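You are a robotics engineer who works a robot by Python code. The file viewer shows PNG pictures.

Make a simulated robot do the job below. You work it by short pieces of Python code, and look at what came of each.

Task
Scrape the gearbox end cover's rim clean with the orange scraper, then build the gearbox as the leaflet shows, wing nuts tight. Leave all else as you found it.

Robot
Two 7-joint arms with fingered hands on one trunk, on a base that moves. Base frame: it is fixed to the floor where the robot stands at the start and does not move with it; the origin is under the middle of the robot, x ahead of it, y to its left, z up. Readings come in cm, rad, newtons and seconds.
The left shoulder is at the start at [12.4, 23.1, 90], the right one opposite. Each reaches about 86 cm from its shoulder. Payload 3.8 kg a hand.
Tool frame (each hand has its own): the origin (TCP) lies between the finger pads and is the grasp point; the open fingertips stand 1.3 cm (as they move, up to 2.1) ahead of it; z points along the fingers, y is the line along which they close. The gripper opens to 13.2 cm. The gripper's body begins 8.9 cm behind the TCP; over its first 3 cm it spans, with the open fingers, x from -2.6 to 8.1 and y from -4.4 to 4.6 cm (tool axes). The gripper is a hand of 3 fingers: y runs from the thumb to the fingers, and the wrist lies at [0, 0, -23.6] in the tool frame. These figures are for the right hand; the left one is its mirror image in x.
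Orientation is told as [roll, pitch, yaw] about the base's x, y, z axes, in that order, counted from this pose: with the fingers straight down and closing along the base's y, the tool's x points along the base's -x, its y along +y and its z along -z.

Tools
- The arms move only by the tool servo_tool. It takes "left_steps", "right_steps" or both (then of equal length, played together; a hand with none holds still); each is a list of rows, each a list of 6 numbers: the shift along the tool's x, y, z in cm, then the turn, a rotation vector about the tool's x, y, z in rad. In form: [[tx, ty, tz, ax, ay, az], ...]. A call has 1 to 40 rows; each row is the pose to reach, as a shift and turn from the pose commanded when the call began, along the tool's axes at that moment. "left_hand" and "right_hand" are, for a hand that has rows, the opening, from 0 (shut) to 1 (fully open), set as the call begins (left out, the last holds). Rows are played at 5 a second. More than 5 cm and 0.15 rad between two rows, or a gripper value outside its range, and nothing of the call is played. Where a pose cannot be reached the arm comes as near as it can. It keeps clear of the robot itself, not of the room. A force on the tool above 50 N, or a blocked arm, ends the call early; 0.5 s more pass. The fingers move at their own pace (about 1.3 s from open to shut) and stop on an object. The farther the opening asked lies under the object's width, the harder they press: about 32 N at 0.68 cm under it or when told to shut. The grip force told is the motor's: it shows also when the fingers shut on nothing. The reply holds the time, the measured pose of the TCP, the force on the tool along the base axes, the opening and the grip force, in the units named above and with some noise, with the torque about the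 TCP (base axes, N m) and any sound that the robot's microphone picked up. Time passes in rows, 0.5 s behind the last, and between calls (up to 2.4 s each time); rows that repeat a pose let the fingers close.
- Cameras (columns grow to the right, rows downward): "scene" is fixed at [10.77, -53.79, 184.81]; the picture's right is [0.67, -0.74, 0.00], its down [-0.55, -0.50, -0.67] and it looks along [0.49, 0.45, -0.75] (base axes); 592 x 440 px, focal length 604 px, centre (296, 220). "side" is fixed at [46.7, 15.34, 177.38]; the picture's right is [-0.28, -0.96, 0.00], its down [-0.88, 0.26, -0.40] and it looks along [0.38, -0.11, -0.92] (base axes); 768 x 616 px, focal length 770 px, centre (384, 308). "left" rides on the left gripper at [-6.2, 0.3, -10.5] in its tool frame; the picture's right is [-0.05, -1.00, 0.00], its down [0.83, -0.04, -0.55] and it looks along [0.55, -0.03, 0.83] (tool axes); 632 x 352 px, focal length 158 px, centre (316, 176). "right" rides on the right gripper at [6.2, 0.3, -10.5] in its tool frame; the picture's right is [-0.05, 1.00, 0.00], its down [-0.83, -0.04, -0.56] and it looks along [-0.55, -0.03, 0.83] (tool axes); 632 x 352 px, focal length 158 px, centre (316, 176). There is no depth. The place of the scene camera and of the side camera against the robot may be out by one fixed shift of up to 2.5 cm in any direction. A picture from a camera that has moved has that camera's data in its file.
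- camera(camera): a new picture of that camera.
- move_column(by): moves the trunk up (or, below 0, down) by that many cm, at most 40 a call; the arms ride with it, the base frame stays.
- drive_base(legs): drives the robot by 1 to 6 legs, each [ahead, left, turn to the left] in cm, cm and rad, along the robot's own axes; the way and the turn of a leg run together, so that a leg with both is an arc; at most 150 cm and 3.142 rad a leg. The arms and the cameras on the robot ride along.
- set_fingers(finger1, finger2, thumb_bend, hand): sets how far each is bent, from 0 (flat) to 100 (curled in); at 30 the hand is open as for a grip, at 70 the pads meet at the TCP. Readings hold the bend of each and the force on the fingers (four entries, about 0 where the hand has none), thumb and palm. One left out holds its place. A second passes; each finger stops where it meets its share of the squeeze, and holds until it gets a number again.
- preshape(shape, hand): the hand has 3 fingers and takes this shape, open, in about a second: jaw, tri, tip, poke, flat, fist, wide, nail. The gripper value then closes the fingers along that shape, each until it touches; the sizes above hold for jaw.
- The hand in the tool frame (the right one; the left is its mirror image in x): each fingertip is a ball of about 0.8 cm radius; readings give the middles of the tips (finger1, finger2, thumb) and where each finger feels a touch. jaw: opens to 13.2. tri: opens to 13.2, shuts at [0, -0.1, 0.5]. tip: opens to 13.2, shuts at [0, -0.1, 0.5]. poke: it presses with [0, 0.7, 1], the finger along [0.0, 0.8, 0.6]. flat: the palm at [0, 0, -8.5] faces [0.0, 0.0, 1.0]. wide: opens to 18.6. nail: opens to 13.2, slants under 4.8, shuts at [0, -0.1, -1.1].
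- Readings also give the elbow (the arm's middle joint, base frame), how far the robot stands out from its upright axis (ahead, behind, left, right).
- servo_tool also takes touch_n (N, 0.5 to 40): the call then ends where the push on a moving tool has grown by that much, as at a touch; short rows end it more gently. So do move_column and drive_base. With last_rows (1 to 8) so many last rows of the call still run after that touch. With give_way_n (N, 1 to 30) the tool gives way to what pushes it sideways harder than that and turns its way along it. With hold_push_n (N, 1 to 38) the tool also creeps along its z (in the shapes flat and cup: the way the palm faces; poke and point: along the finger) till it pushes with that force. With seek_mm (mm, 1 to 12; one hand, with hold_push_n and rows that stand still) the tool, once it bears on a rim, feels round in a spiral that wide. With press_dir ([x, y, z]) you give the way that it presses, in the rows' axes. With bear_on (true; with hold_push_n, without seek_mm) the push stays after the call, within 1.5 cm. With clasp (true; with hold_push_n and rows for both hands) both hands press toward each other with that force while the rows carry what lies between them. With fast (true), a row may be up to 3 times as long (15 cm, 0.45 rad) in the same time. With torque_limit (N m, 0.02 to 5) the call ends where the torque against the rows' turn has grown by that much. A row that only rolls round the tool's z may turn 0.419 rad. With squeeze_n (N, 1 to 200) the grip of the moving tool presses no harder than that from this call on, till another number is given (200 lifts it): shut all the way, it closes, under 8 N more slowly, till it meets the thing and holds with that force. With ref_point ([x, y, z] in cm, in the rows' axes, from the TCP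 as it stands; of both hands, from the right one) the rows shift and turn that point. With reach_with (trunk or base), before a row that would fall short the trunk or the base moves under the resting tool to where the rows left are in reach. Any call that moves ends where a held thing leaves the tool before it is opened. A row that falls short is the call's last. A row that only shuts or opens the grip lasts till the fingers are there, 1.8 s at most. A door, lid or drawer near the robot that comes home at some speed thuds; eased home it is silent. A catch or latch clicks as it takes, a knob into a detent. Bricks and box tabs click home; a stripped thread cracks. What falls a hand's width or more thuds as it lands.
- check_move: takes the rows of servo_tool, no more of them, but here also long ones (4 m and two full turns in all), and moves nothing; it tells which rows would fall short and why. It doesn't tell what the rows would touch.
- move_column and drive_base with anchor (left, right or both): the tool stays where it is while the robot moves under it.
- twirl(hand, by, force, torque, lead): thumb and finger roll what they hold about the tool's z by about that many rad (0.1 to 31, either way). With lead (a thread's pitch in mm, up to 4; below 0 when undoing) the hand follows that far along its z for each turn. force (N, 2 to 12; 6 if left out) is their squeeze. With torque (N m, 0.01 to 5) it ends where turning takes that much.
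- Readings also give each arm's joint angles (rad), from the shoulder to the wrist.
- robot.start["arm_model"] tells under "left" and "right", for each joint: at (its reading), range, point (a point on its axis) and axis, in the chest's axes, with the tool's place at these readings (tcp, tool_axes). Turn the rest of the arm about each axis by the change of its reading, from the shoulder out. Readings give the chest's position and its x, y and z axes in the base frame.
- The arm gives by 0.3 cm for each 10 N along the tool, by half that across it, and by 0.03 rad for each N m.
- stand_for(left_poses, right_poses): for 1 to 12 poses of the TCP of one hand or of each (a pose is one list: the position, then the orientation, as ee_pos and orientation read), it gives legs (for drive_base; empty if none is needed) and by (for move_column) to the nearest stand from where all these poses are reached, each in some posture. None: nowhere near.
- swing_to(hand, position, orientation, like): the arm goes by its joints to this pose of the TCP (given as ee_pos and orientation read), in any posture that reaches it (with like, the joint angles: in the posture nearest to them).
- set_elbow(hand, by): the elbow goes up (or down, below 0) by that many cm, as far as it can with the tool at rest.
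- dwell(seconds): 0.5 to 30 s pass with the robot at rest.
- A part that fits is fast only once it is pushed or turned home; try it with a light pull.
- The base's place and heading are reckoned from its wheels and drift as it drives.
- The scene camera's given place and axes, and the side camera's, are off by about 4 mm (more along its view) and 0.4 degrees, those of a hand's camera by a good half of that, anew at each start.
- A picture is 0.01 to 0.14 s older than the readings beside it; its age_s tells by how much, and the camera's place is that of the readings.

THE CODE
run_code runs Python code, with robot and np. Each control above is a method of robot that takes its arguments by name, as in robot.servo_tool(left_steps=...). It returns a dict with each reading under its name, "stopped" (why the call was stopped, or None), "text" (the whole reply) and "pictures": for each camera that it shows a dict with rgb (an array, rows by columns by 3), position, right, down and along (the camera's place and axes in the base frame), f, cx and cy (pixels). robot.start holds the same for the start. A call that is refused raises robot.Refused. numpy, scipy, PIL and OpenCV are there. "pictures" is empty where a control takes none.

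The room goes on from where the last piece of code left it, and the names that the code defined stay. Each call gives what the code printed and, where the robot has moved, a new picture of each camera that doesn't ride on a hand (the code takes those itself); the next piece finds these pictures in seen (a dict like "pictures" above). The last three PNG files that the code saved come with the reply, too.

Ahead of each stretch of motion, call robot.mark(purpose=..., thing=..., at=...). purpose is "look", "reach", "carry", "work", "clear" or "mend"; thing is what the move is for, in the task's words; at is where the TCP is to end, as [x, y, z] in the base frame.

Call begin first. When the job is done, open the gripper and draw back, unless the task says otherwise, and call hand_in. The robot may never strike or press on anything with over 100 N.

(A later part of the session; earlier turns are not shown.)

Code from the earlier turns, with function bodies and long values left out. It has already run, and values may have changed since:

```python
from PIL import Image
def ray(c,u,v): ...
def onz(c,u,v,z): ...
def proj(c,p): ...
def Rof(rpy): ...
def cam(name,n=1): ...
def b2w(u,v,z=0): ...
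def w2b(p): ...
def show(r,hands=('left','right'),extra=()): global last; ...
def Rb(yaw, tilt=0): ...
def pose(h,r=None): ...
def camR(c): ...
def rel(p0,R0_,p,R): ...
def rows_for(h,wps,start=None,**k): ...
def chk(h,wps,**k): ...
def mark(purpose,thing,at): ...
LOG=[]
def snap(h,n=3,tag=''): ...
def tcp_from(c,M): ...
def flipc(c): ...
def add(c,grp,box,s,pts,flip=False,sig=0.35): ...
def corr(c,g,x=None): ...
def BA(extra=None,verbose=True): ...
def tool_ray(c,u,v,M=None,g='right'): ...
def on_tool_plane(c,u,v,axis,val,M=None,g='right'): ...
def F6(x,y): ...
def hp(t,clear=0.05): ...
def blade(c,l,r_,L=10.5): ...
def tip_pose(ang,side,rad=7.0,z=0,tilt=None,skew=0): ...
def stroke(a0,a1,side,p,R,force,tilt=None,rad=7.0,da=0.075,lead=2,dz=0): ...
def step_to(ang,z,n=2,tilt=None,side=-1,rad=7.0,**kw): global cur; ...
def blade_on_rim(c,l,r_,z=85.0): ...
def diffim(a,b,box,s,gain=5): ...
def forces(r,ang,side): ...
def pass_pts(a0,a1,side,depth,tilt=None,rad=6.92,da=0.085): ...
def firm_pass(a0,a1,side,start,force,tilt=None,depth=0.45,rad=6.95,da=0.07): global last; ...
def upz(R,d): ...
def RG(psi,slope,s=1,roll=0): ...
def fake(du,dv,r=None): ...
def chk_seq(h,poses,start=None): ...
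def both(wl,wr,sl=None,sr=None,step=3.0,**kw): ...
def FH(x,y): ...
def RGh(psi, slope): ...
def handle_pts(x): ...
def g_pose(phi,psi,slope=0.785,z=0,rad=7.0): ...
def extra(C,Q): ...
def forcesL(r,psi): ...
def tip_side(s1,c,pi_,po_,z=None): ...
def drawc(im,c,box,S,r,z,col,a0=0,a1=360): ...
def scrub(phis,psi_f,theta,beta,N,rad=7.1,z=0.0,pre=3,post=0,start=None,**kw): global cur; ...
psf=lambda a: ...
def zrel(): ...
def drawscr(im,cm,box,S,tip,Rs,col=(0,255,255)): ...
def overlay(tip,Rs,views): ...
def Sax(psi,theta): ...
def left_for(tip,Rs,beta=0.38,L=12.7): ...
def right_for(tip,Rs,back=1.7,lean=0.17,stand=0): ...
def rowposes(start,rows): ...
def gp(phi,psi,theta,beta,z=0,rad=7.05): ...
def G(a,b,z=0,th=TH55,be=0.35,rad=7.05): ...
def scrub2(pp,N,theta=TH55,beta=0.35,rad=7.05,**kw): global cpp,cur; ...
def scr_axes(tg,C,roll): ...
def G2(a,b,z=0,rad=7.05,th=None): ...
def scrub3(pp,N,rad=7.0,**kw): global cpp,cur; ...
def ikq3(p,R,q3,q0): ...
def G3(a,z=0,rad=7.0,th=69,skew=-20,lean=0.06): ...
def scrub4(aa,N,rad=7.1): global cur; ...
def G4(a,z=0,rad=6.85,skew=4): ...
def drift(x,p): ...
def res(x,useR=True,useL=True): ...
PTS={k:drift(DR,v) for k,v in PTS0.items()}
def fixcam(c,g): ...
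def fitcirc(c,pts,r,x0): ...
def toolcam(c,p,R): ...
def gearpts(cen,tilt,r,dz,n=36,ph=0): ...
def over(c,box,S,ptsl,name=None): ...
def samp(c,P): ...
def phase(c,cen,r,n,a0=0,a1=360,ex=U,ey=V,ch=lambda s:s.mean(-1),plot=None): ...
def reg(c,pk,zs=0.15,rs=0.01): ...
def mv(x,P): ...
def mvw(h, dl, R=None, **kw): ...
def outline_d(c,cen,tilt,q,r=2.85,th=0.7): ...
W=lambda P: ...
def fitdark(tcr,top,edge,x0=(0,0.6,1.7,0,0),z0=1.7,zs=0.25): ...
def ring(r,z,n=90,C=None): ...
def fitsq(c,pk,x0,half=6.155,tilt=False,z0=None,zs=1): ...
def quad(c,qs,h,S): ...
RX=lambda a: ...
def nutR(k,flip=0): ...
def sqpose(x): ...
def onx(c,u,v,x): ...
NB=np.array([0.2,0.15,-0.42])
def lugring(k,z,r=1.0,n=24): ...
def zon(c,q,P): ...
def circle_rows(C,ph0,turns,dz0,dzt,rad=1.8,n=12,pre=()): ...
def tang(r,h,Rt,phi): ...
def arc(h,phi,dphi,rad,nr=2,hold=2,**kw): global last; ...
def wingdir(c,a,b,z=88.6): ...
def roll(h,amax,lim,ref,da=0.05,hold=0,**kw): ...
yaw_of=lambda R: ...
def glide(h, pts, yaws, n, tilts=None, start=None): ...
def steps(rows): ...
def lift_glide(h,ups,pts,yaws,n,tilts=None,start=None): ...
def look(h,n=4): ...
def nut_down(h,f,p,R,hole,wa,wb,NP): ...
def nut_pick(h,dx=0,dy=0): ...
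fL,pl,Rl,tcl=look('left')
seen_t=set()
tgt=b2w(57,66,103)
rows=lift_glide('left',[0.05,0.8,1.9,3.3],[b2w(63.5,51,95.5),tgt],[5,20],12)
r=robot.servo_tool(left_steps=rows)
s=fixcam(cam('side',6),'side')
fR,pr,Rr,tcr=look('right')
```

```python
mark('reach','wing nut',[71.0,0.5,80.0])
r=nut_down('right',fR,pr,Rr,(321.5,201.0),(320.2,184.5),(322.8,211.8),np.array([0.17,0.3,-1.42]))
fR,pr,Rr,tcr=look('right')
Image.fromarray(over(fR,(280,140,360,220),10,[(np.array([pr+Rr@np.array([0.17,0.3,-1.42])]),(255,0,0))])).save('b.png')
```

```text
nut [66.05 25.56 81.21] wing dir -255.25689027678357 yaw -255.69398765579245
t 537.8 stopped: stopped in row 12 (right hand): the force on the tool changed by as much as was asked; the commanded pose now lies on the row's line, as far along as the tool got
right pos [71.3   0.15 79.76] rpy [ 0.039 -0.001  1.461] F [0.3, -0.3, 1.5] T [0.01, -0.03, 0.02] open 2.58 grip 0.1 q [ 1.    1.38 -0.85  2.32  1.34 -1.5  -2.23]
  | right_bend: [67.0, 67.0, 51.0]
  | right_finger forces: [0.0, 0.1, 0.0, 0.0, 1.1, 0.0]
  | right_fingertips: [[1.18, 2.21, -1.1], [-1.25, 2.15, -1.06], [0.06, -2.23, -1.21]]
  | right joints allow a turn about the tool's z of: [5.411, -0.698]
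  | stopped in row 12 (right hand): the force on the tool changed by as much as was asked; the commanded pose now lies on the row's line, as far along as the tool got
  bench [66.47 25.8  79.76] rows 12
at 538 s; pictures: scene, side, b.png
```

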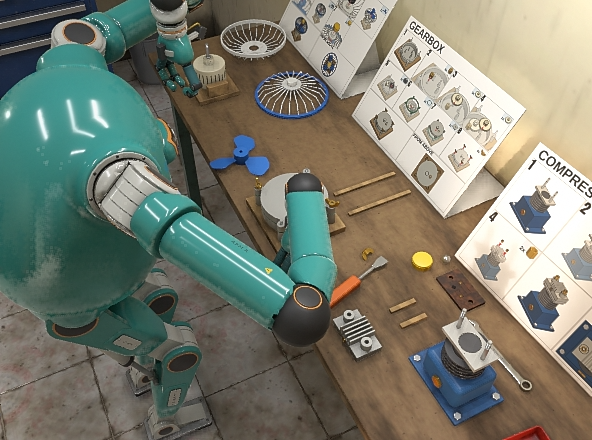

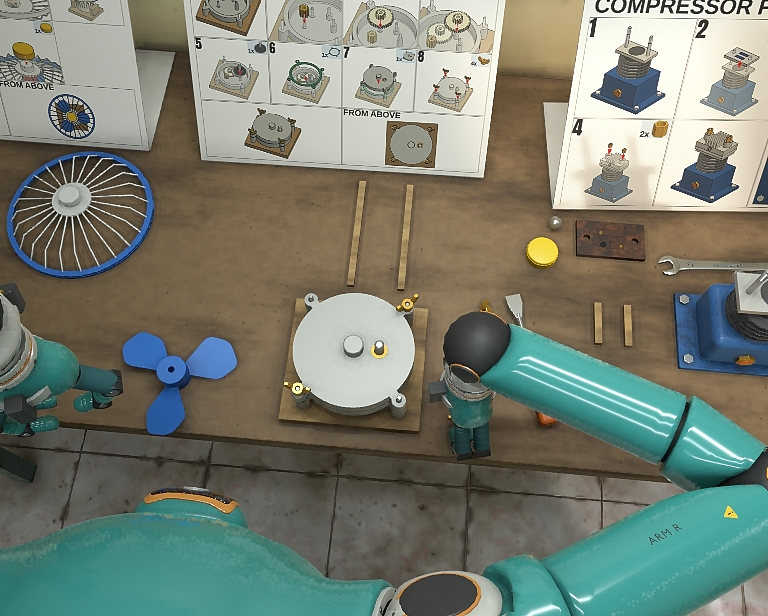

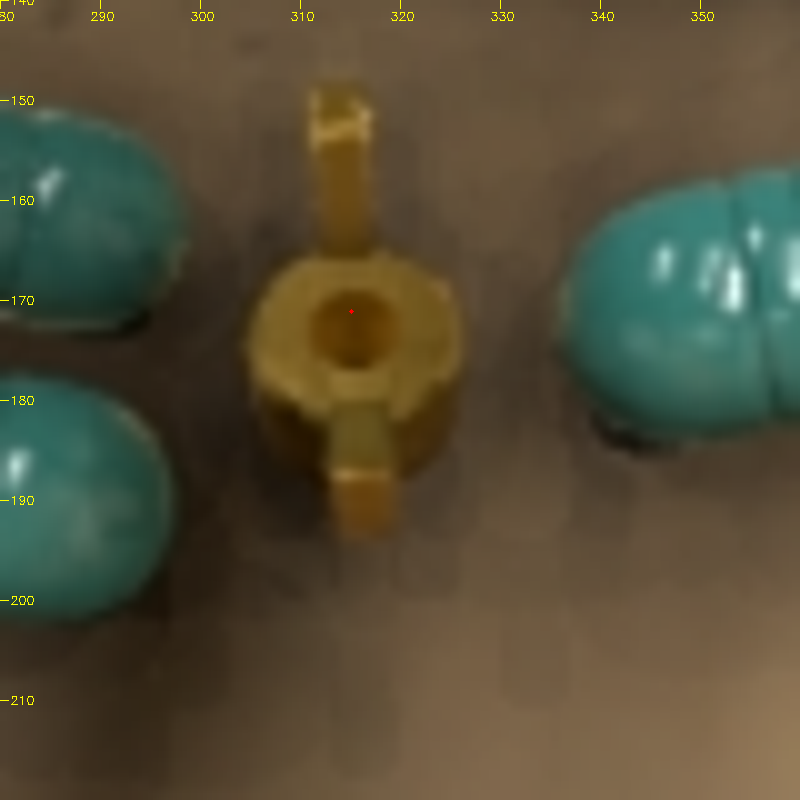

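```python
mark('reach','wing nut',pose('right')[0]+[0,0,1.9])
r=nut_pick('right',dx=0.08)
fR,pr,Rr,tcr=look('right')
Image.fromarray(over(fR,(280,140,360,220),10,[(np.array([pr+Rr@(NB+[0,0,-1]),pr+Rr@NB]),(255,0,0))])).save('b.png')
```

```text
t 540.8 stopped: None
right pos [71.22  0.12 79.81] rpy [ 0.039 -0.001  1.461] F [0.1, -0.9, 2.2] T [0.04, -0.05, -0.02] open 0.55 grip 4.5 q [ 1.    1.38 -0.85  2.32  1.33 -1.5  -2.23]
  | right_finger forces: [1.6, 3.4, 0.0, 0.0, 6.5, 0.0]
  | right_fingertips: [[1.31, 0.91, -1.12], [-1.2, 1.03, -1.04], [-0.01, -1.36, -1.15]]
  | right joints allow a turn about the tool's z of: [5.411, -0.698]
t 541.8 stopped: None
right pos [71.09  0.06 81.56] rpy [ 0.039 -0.001  1.461] F [-0.1, -0.2, 0.0] T [0.06, 0.02, 0.0] open 0.5 grip 3.9 q [ 1.02  1.4  -0.82  2.34  1.39 -1.52 -2.23]
  | right_finger forces: [1.4, 2.8, 0.0, 0.0, 3.7, 0.1]
  | right_fingertips: [[1.31, 0.91, -1.12], [-1.19, 0.93, -1.04], [-0.01, -1.36, -1.15]]
  | right joints allow a turn about the tool's z of: [5.236, -0.698]
  bench [66.3  25.64 81.56]
at 542 s; pictures: scene, side, b.png
```

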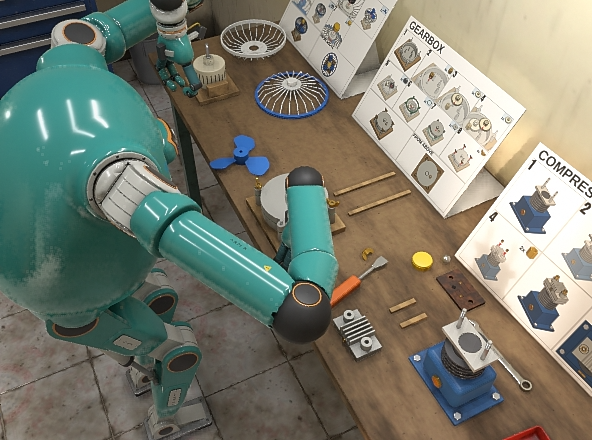

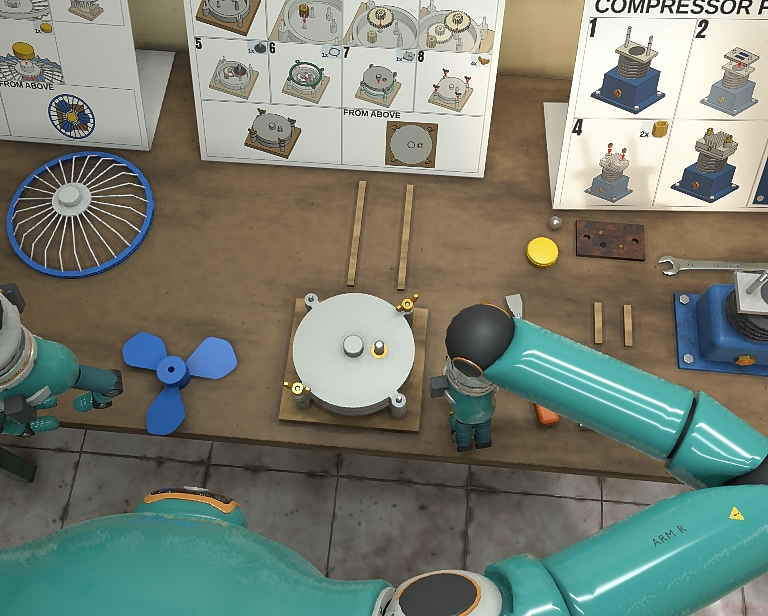

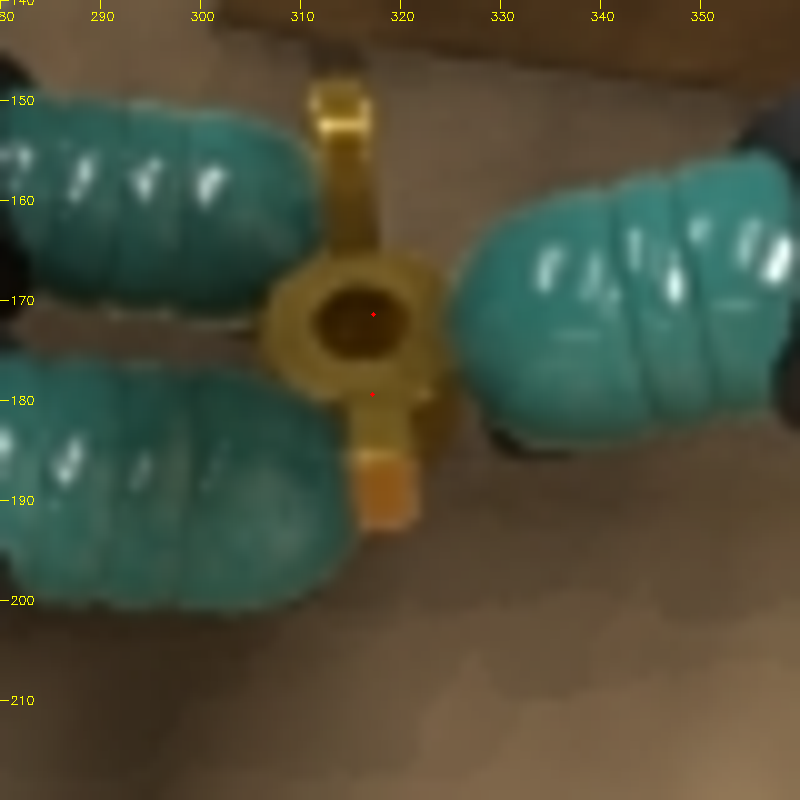

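```python
NB1=pr*0+Rr.T@(0*pr)
o_,d_=ray(fR,316.0,172.5);o_=Rr.T@(o_-pr);d_=Rr.T@d_;NB1=o_+d_*(-1.42-o_[2])/d_[2]+[0,0,1.0];print(NB1)
for yw in (140,150,160,170):
    Rt=Rb(np.radians(yw));tgt=PTS['studFL']+b2w(0,-0.4,1.6)-Rt@NB1
    rows=glide('right',[b2w(66.8,26.3,88),b2w(71,33.5,92.3),b2w(76.8,43.5,91.2),tgt],[106,115,yw-5,yw],20,tilts=[0,0,0,0])
    t=robot.check_move(right_steps=rows+[[*rows[-1][:3],*rows[-1][3:]]])['text'];print(yw,steps(rows),t[-250:])
```

```text
[ 0.28  0.25 -0.42]
140 (2.33, 0.062) every row is in reach
right fingertips at the last pose, as now bent (base frame): [[89.4, 13.3, 89.8], [88.2, 15.3, 89.7], [90.9, 15.5, 89.9]]
150 (2.32, 0.1) every row is in reach
right fingertips at the last pose, as now bent (base frame): [[89.6, 13.3, 89.7], [88.1, 15.1, 89.7], [90.7, 15.7, 89.8]]
160 (2.32, 0.139) every row is in reach
right fingertips at the last pose, as now bent (base frame): [[89.8, 13.3, 89.8], [88.0, 14.8, 89.7], [90.4, 15.8, 89.8]]
170 (2.32, 0.178)  another posture of the arm reaches the last pose; with reach_with the robot looks for a place from which the rows are in reach)
right fingertips at the last pose, as now bent (base frame): [[90.0, 13.4, 89.8], [87.9, 14.5, 89.7], [90.2, 16.0, 89.9]]
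at 542 s; pictures: scene, side
```

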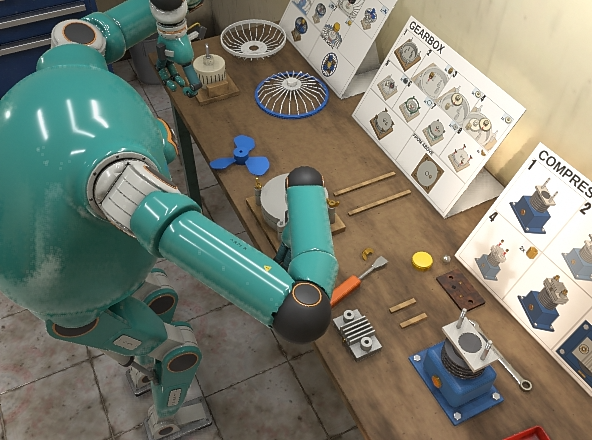

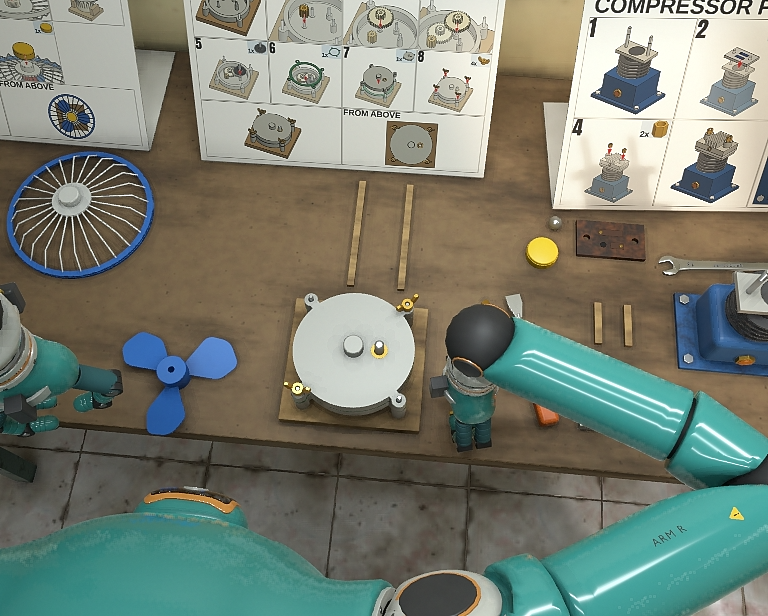

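```python
yw=155;Rt=Rb(np.radians(yw));tgt=PTS['studFL']+b2w(0,-0.4,1.6)-Rt@NB1
rows=glide('right',[b2w(66.8,26.3,88),b2w(71,33.5,92.3),b2w(76.8,43.5,91.2),tgt],[106,117,yw-6,yw],20,tilts=[0,0,0,0])
mark('carry','wing nut onto far-left stud',tgt)
r=robot.servo_tool(right_steps=rows);show(r,('right',),extra=('right_fingertips','right_finger forces'))
fR,pr,Rr,tcr=look('right')
PTS['baseFL']=np.r_[PTS['studFL'][:2],82.0]
ims=over(fR,(220,80,400,240),6,[(np.array([PTS[k] for k in ['shaft_','knob_','bush_','studFL','topNR_','studNR','studNL','baseFL']]),(255,0,0)),(np.array([pr+Rr@(NB1+[0,0,-1.0]),pr+Rr@NB1]),(255,0,255))],'a.png')
```

```text
t 546.2 stopped: None
right pos [89.61 14.96 88.62] rpy [ 0.004 -0.002  2.339] F [1.1, 0.3, -0.7] T [0.01, 0.01, 0.0] open 0.5 grip 3.1 q [ 1.63  0.77 -1.07  1.8   1.46 -1.71 -2.92]
  | right_finger forces: [1.2, 3.0, 0.0, 0.0, 3.6, 0.0]
  | right_fingertips: [[1.16, 0.94, -1.03], [-1.2, 0.92, -1.11], [-0.01, -1.36, -1.15]]
  | right joints allow a turn about the tool's z of: [5.934, 0.0]
at 546 s; pictures: scene, side, a.png
```

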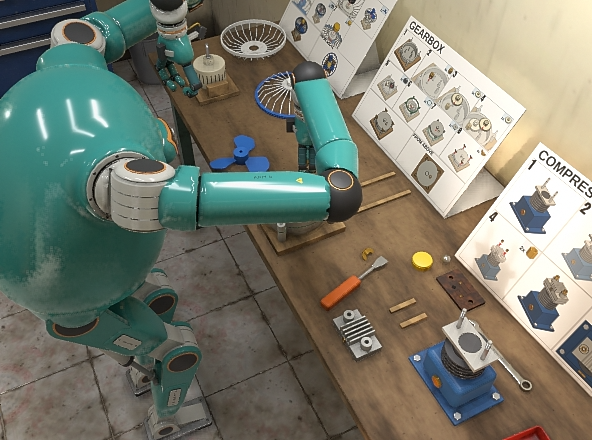

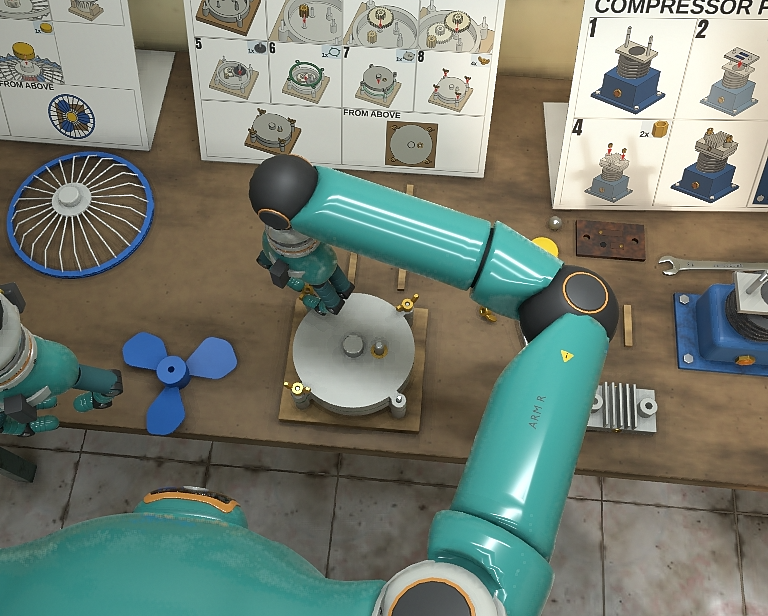

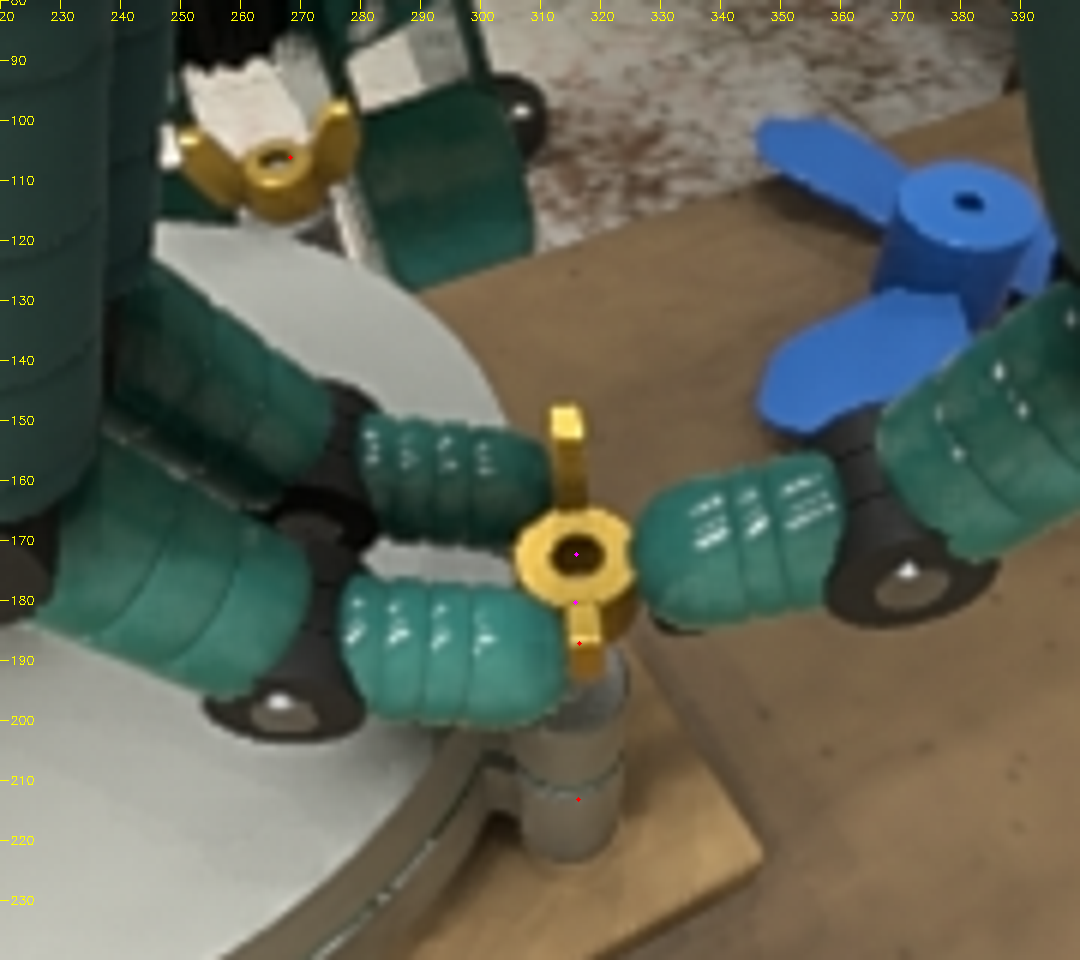

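```python
PTS['nutNL']=np.r_[PTS['studNL'][:2],87.97];PTS['nutFR']=np.r_[PTS['studFR'][:2],87.97]
x=reg(fR,{'nutNL':(265.7,106.3),'baseFL':(314.8,216.0)},rs=0.02)
print('e',Rr.T@(pr+Rr@NB1-mv(x,PTS['studFL'])))
over(fR,(20,60,260,300),4,[(np.array([mv(x,PTS[k]) for k in ['shaft_','knob_','bush_','nutFR','topNR_','studNR']]),(255,0,0))],'b.png')
ims=over(fR,(290,160,345,235),12,[(mv(x,lugring('FL',82.0,0.9)),(255,0,0)),(mv(x,lugring('FL',84.95,0.9)),(255,255,0)),(mv(x,lugring('FL',86.94,0.9)),(0,0,255)),(mv(x,PTS['studFL']),(0,255,0))],'a.png')
```

```text
shift [ 0.19 -0.32 -0.06  0.  ] res [-0.  -0.1  0.   0.1]
e [-0.19 -0.15 -1.24]
at 546 s; pictures: b.png, a.png
```

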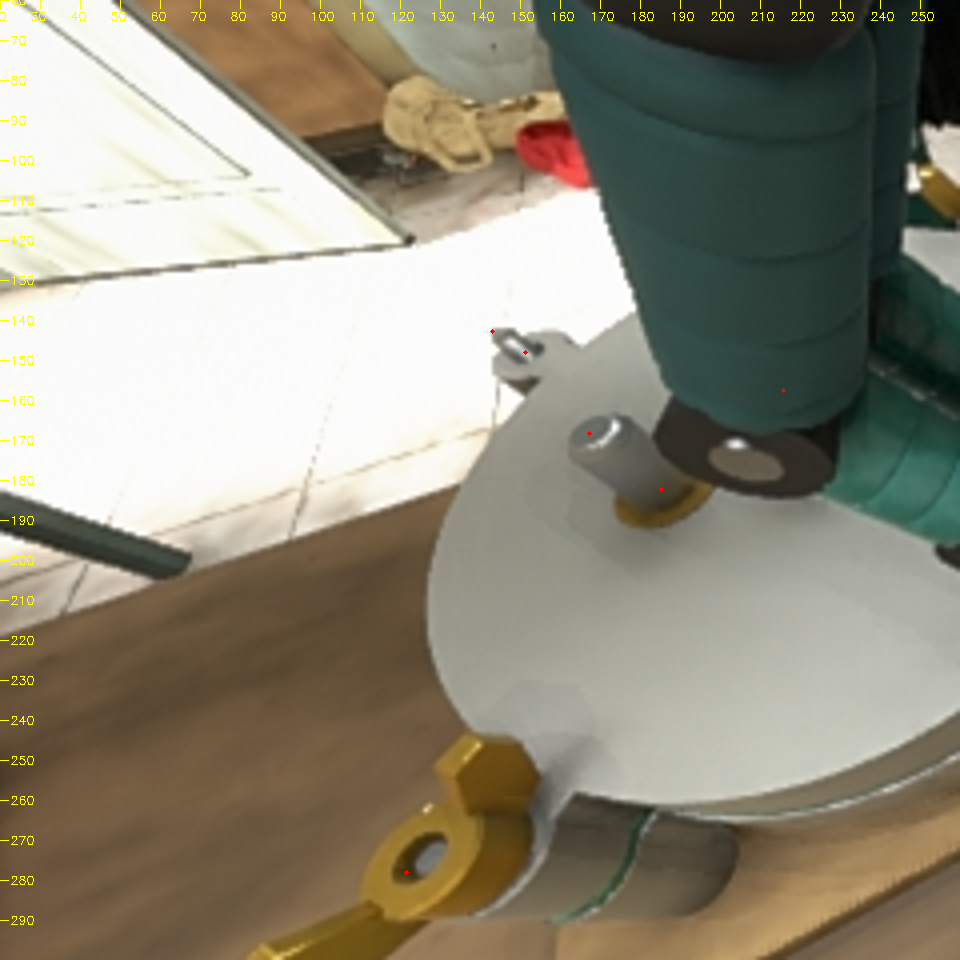

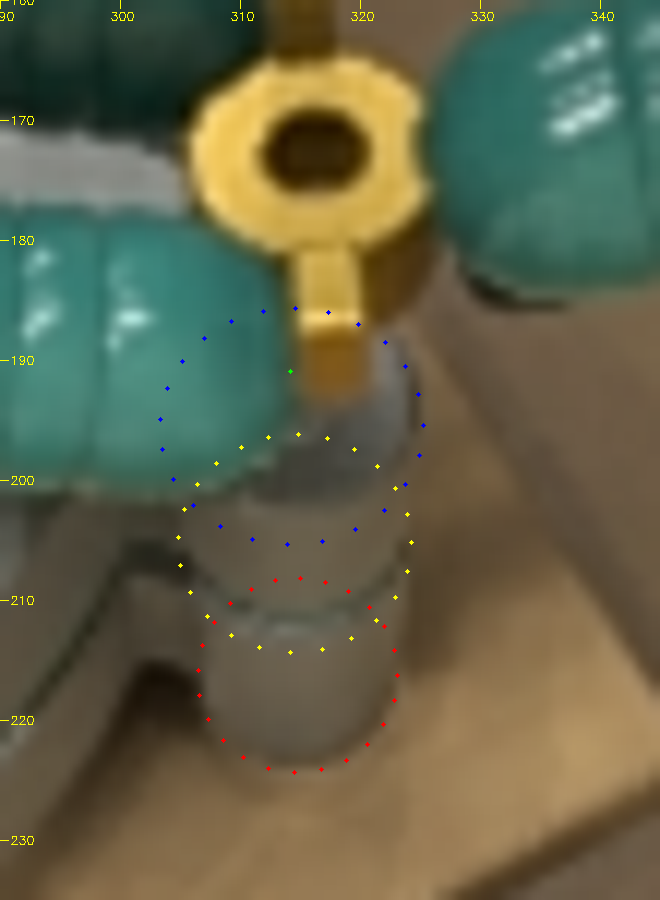

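```python
fx=Rr[:,0].copy();fx[2]=0
PTS['edgeFL']=PTS['topFL_']+0.9*fx;PTS['gkedgeFL']=np.r_[PTS['studFL'][:2],84.97]+0.9*fx
x=reg(fR,{'nutNL':(265.7,106.3),'nutFR':(125.3,274.3),'shaft_':(169.3,168.7),'studNR':(145.3,143.3),'baseFL':(314.8,215.6),'edgeFL':(314.0,202.0),'gkedgeFL':(314.3,211.7)},rs=0.02,zs=0.5)
e=pr+Rr@NB1-mv(x,PTS['studFL']);print('e',Rr.T@e)
ims=over(fR,(290,160,345,235),12,[(mv(x,lugring('FL',82.0,0.9)),(255,0,0)),(mv(x,lugring('FL',84.95,0.9)),(255,255,0)),(mv(x,lugring('FL',86.94,0.9)),(0,0,255)),(mv(x,PTS['studFL']),(0,255,0))],'a.png')
s=fixcam(cam('side',6),'side');q=proj(s,PTS['studFL'])
over(s,(int(q[0])-30,int(q[1])-30,int(q[0])+30,int(q[1])+30),12,[(np.array([PTS['studFL']+[0,0,z] for z in (0,1.3,2.3)]),(0,255,0))],'b.png');
```

```text
shift [-0.03 -0.31 -0.24  0.01] res [-0.3  0.3  0.5  0.  -0.1 -0.8 -0.6 -0.4 -0.8 -1.   0.7  0.9 -0.1  0.9]
e [ 0.04 -0.22 -1.42]
at 546 s; pictures: a.png, b.png
```

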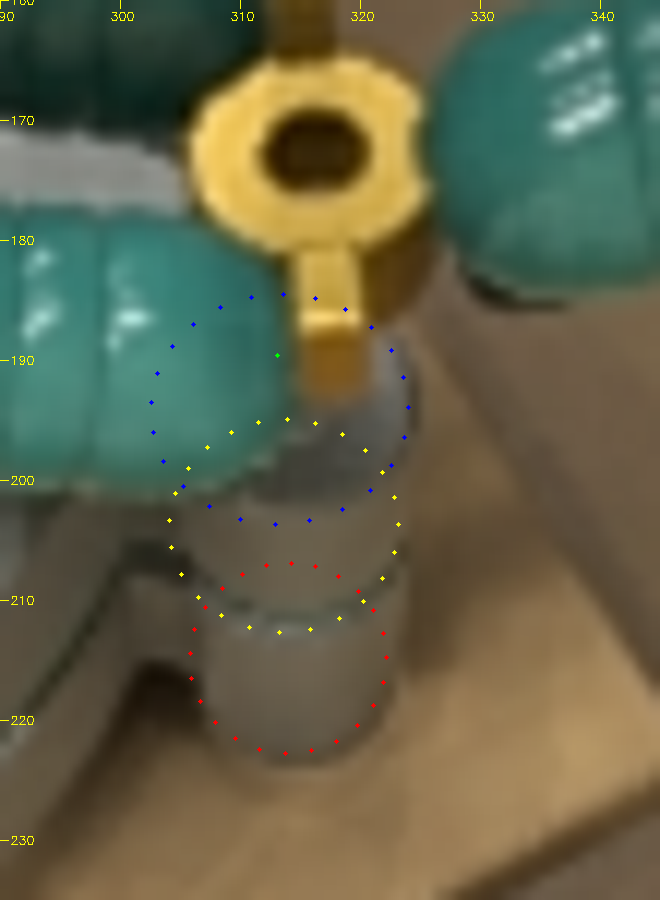

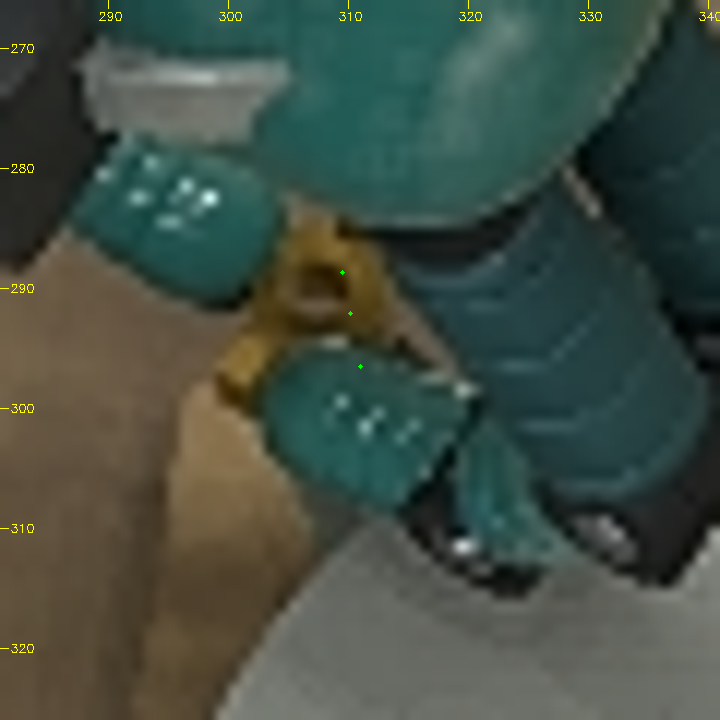

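```python
ex=Rr@np.array([0.12,0.16,0]);ex[2]=0
mark('carry','wing nut onto far-left stud',pr+ex-[0,0,1.7])
pA=pose('right')[0]
r=mvw('right',[ex*min(1,z/0.6)-[0,0,z] for z in (0.3,0.6,0.9,1.2,1.45,1.7,1.9,2.1,2.3)],touch_n=1.5)
fR,pr2,Rr2,tcr=look('right');print(pr2-pr,pose('right')[0]-pA)
over(fR,(100,80,360,300),4,[(np.array([mv(x,PTS[k]) for k in ['shaft_','nutNL','nutFR','studNR','baseFL','edgeFL','gkedgeFL']]),(255,0,0))],'b.png')
s=fixcam(cam('side',6),'side');q=proj(s,PTS['studFL'])
over(s,(int(q[0])-30,int(q[1])-30,int(q[0])+30,int(q[1])+30),12,[(np.array([PTS['studFL']+[0,0,z] for z in (0,0.7)]),(0,255,0))],'a.png');
```

```text
t 547.8 stopped: stopped in row 6 (right hand): the force on the tool changed by as much as was asked; the commanded pose now lies on the row's line, as far along as the tool got
right pos [89.44 14.65 87.35] rpy [ 0.003 -0.002  2.337] F [1.0, -0.7, 0.3] T [0.01, 0.0, -0.02] open 0.55 grip 3.3 q [ 1.61  0.77 -1.08  1.81  1.44 -1.69 -2.92]
  | right_finger forces: [1.4, 3.2, 0.1, 0.0, 4.0, 0.0]
  | right_fingertips: [[1.16, 0.94, -1.03], [-1.2, 0.92, -1.11], [-0.01, -1.36, -1.15]]
  | right joints allow a turn about the tool's z of: [5.934, 0.0]
  | stopped in row 6 (right hand): the force on the tool changed by as much as was asked; the commanded pose now lies on the row's line, as far along as the tool got
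  bench [78.17 45.86 87.35]
[-0.34 -0.35 -1.01] [-0.17 -0.31 -1.27]
at 548 s; pictures: scene, side, b.png, a.png
```

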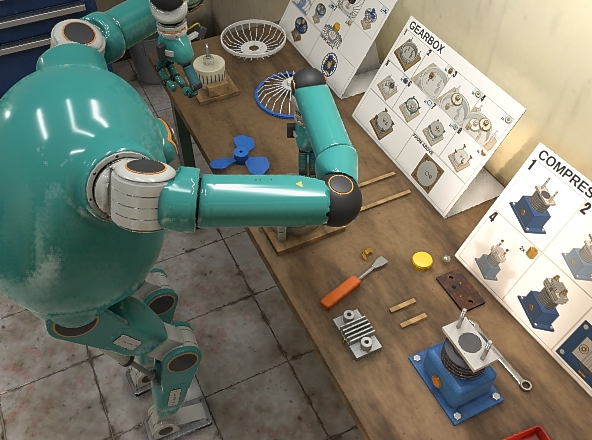

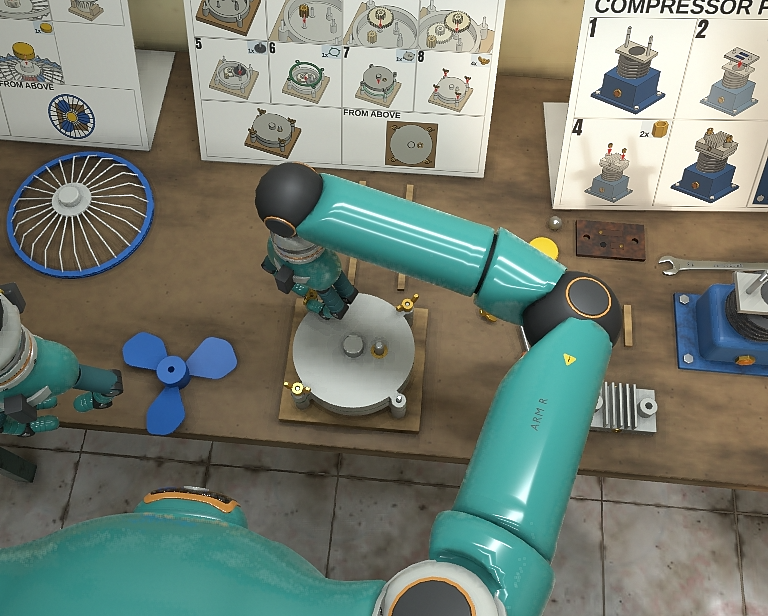

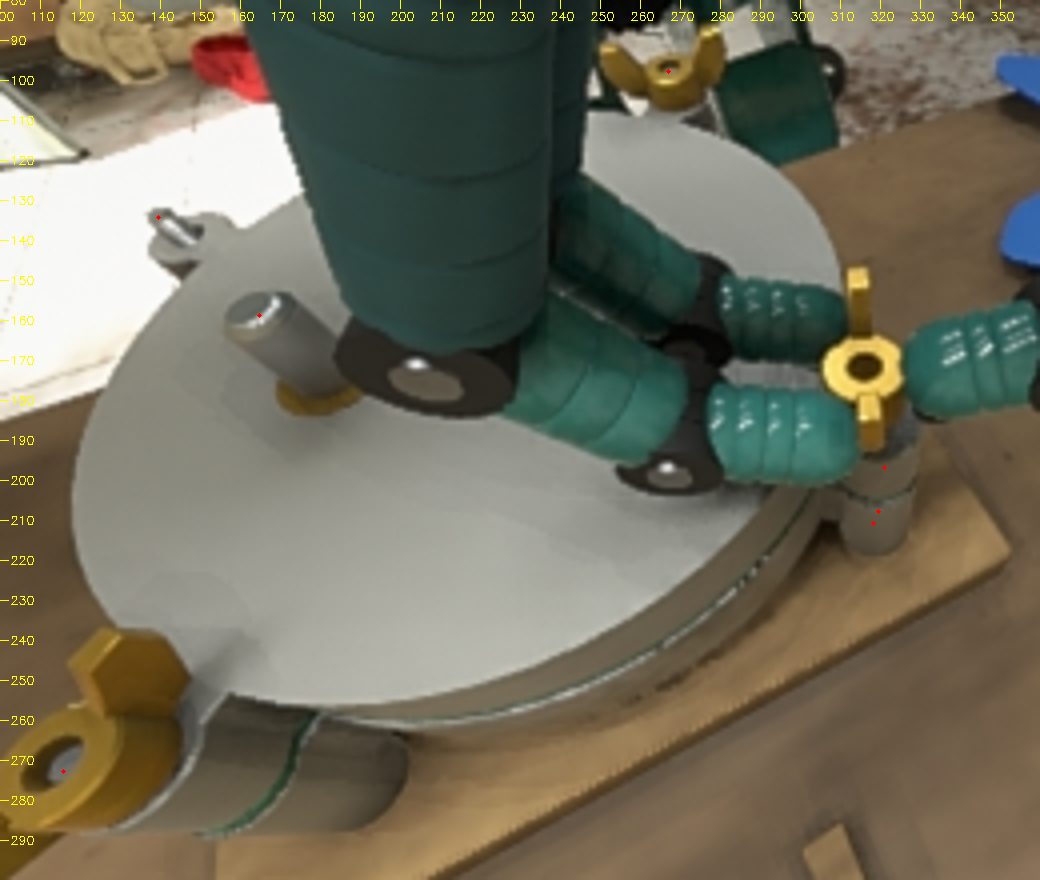

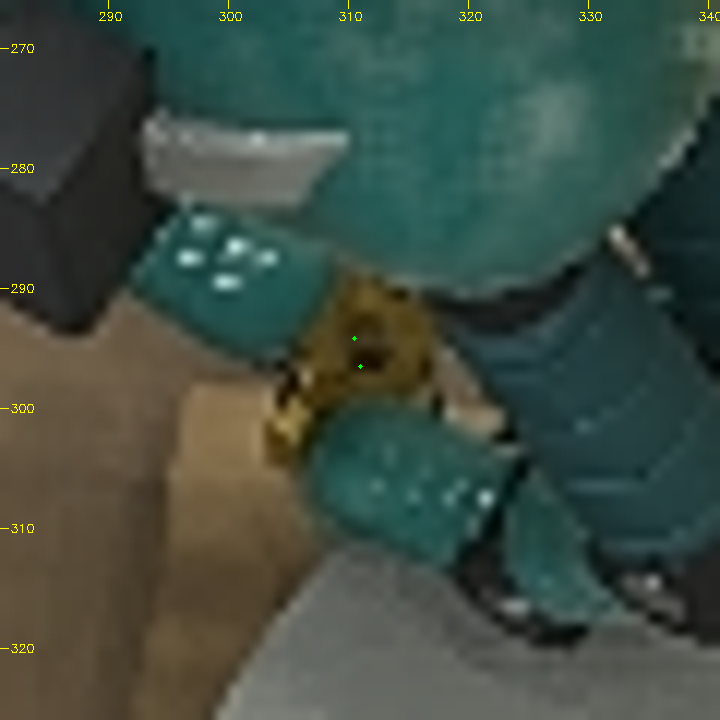

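```python
x2=reg(fR,{'nutNL':(267.3,97.0),'nutFR':(112.8,271.8),'shaft_':(165,159),'studNR':(140,134),'baseFL':(318.7,210.6),'edgeFL':(320.3,194.5),'gkedgeFL':(319.5,205.7)},rs=0.02,zs=0.5)
e2=pr2+Rr2@NB1-mv(x2,PTS['studFL']);print('e',Rr2.T@e2)
ims=over(fR,(290,155,345,230),12,[(mv(x2,lugring('FL',82.0,0.9)),(255,0,0)),(mv(x2,lugring('FL',84.95,0.9)),(255,255,0)),(mv(x2,lugring('FL',86.94,0.9)),(0,0,255)),(mv(x2,PTS['studFL']),(0,255,0)),(np.array([pr2+Rr2@(NB1+[0,0,-1.0]),pr2+Rr2@NB1]),(255,0,255))],'a.png')
n_=onz(s,311.6,294.5,PTS['studFL'][2]+1.0);print('side e',Rr2.T@(n_-PTS['studFL']))
```

```text
shift [-0.08 -0.3  -0.15  0.01] res [-0.4 -0.   1.4 -0.  -0.9 -1.4 -1.1 -0.7 -0.5 -0.4  0.5  1.3 -0.1  1.3]
e [ 0.1   0.24 -0.32]
side e [-0.08  0.23 -1.  ]
at 548 s; pictures: a.png
```

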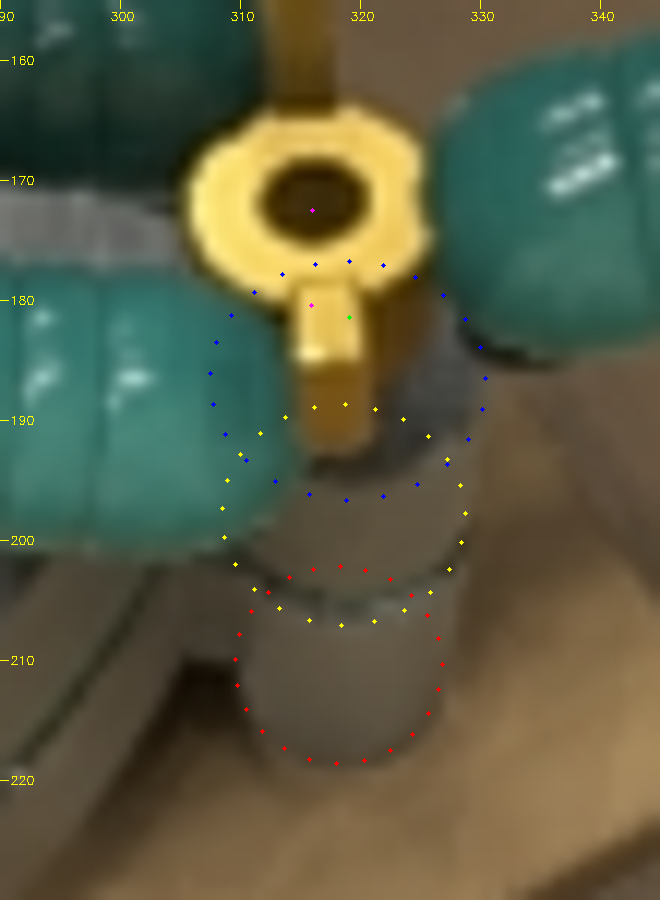

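```python
mark('carry','wing nut onto far-left stud',pr2+Rr2@np.array([0,-0.2,0.4]))
pA=pose('right')[0]
r=robot.servo_tool(right_steps=[[0,-0.07,0,0,0,0],[0,-0.14,0,0,0,0],[0,-0.2,0,0,0,0]]+[[0,-0.2,0,0,0,0]]*5,hold_push_n=2)
show(r,('right',),extra=('right_fingertips','right_finger forces'))
fR,pr3,Rr3,tcr=look('right');print(Rr2.T@(pr3-pr2),Rr2.T@(pose('right')[0]-pA))
ims=over(fR,(290,155,345,230),12,[(mv(x2,lugring('FL',82.0,0.9)),(255,0,0)),(mv(x2,lugring('FL',84.95,0.9)),(255,255,0)),(mv(x2,lugring('FL',86.94,0.9)),(0,0,255)),(mv(x2,PTS['studFL']),(0,255,0)),(np.array([pr3+Rr3@(NB1+[0,0,-1.0]),pr3+Rr3@NB1]),(255,0,255))],'b.png')
s=fixcam(cam('side',6),'side');q=proj(s,PTS['studFL'])
over(s,(int(q[0])-30,int(q[1])-30,int(q[0])+30,int(q[1])+30),12,[(np.array([PTS['studFL']+[0,0,z] for z in (0,0.7)]),(0,255,0))],'a.png');
```

```text
t 549.7 stopped: None
right pos [89.71 14.65 87.11] rpy [ 0.003 -0.002  2.337] F [-0.6, -1.1, 2.2] T [-0.02, 0.0, 0.0] open 0.56 grip 3.9 q [ 1.61  0.77 -1.09  1.8   1.43 -1.68 -2.93]
  | right_finger forces: [1.9, 3.2, 0.1, 0.1, 4.0, 0.0]
  | right_fingertips: [[1.26, 0.97, -1.03], [-1.2, 0.92, -1.11], [-0.01, -1.36, -1.15]]
  | right joints allow a turn about the tool's z of: [5.934, 0.0]
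[ 0.15 -0.2   0.36] [ 0.19 -0.19  0.24]
at 550 s; pictures: scene, side, b.png, a.png
```

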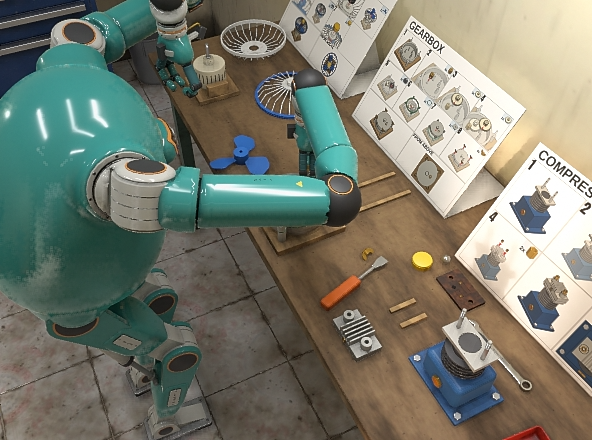

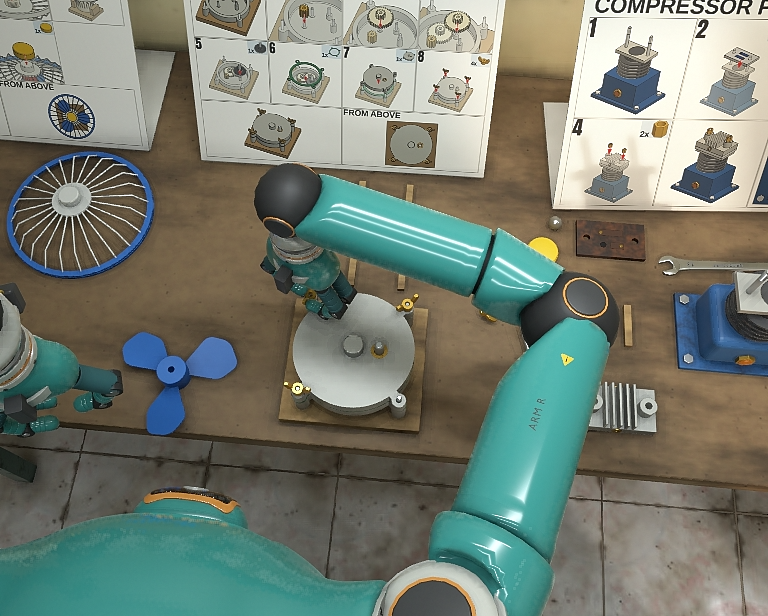

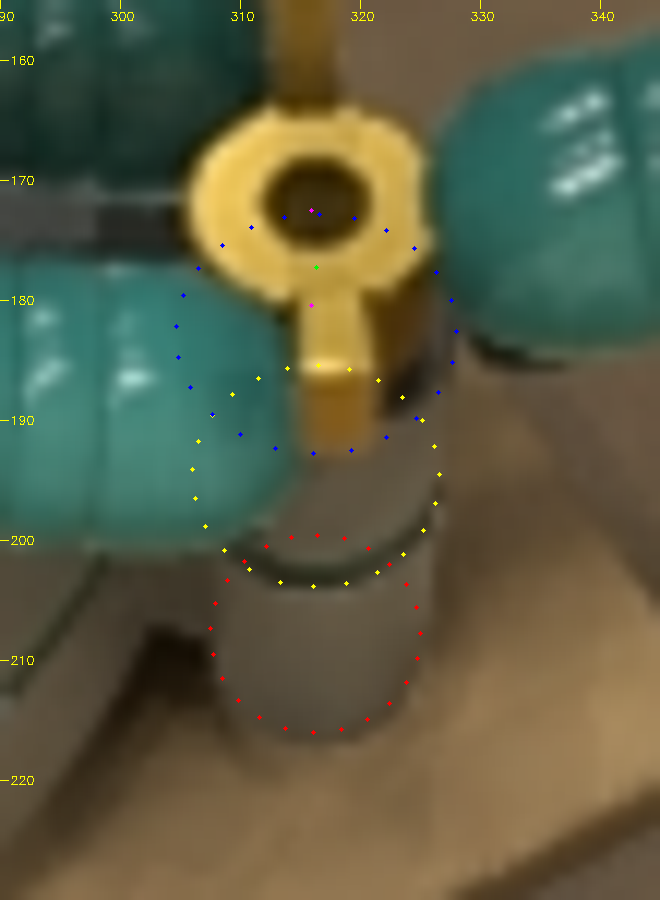

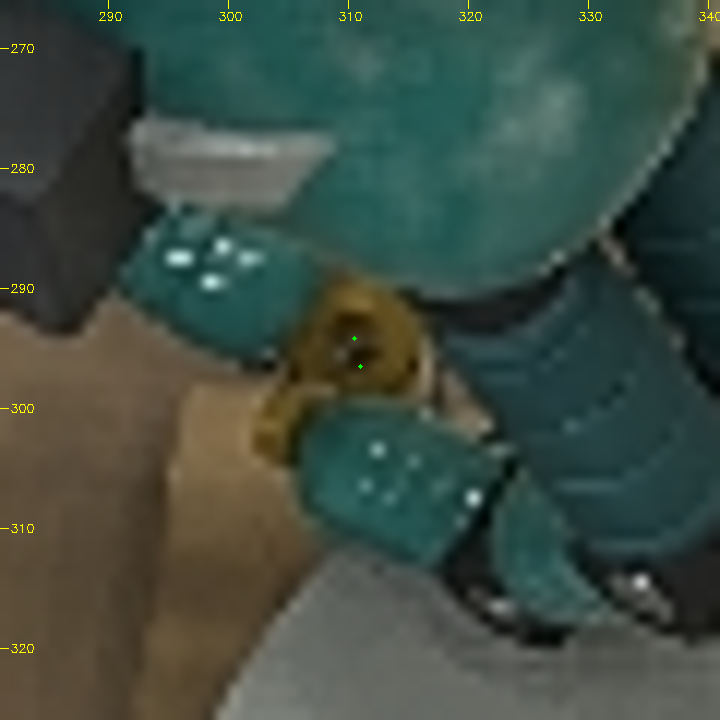

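```python
mark('work','wing nut on far-left stud',pr3-[0,0,0.1])
angs=[0.15,0.4]+list(np.arange(0.75,5.31,0.35))+[5.55]
r=robot.servo_tool(right_steps=[[0,0,0,0,0,float(a)] for a in angs],hold_push_n=2,torque_limit=0.15)
show(r,('right',),extra=('right_fingertips','right_finger forces'))
fR,pr4,Rr4,tcr=look('right')
print(pr4-pr3,yaw_of(Rr4))
ims=over(fR,(240,110,400,240),6,[(np.array([pr4+Rr4@(NB1+[0,0,-1.0]),pr4+Rr4@NB1]),(255,0,255))],'a.png')
```

```text
t 553.9 stopped: None
right pos [89.65 14.71 86.91] rpy [-0.004 -0.006  3.067] F [1.2, 0.0, 1.9] T [0.0, 0.01, 0.02] open 0.48 grip 4.4 q [ 1.34  0.55 -0.69  1.78  1.14 -2.03  2.52]
  | right_finger forces: [0.9, 4.2, 0.1, 0.0, 4.1, 0.0]
  | right_fingertips: [[1.22, 0.83, -1.08], [-1.2, 0.97, -1.08], [-0.01, -1.36, -1.15]]
  | right joints allow a turn about the tool's z of: [0.349, -5.585]
[ 0.    0.09 -0.11] -163.19227819189433
at 554 s; pictures: scene, side, a.png
```

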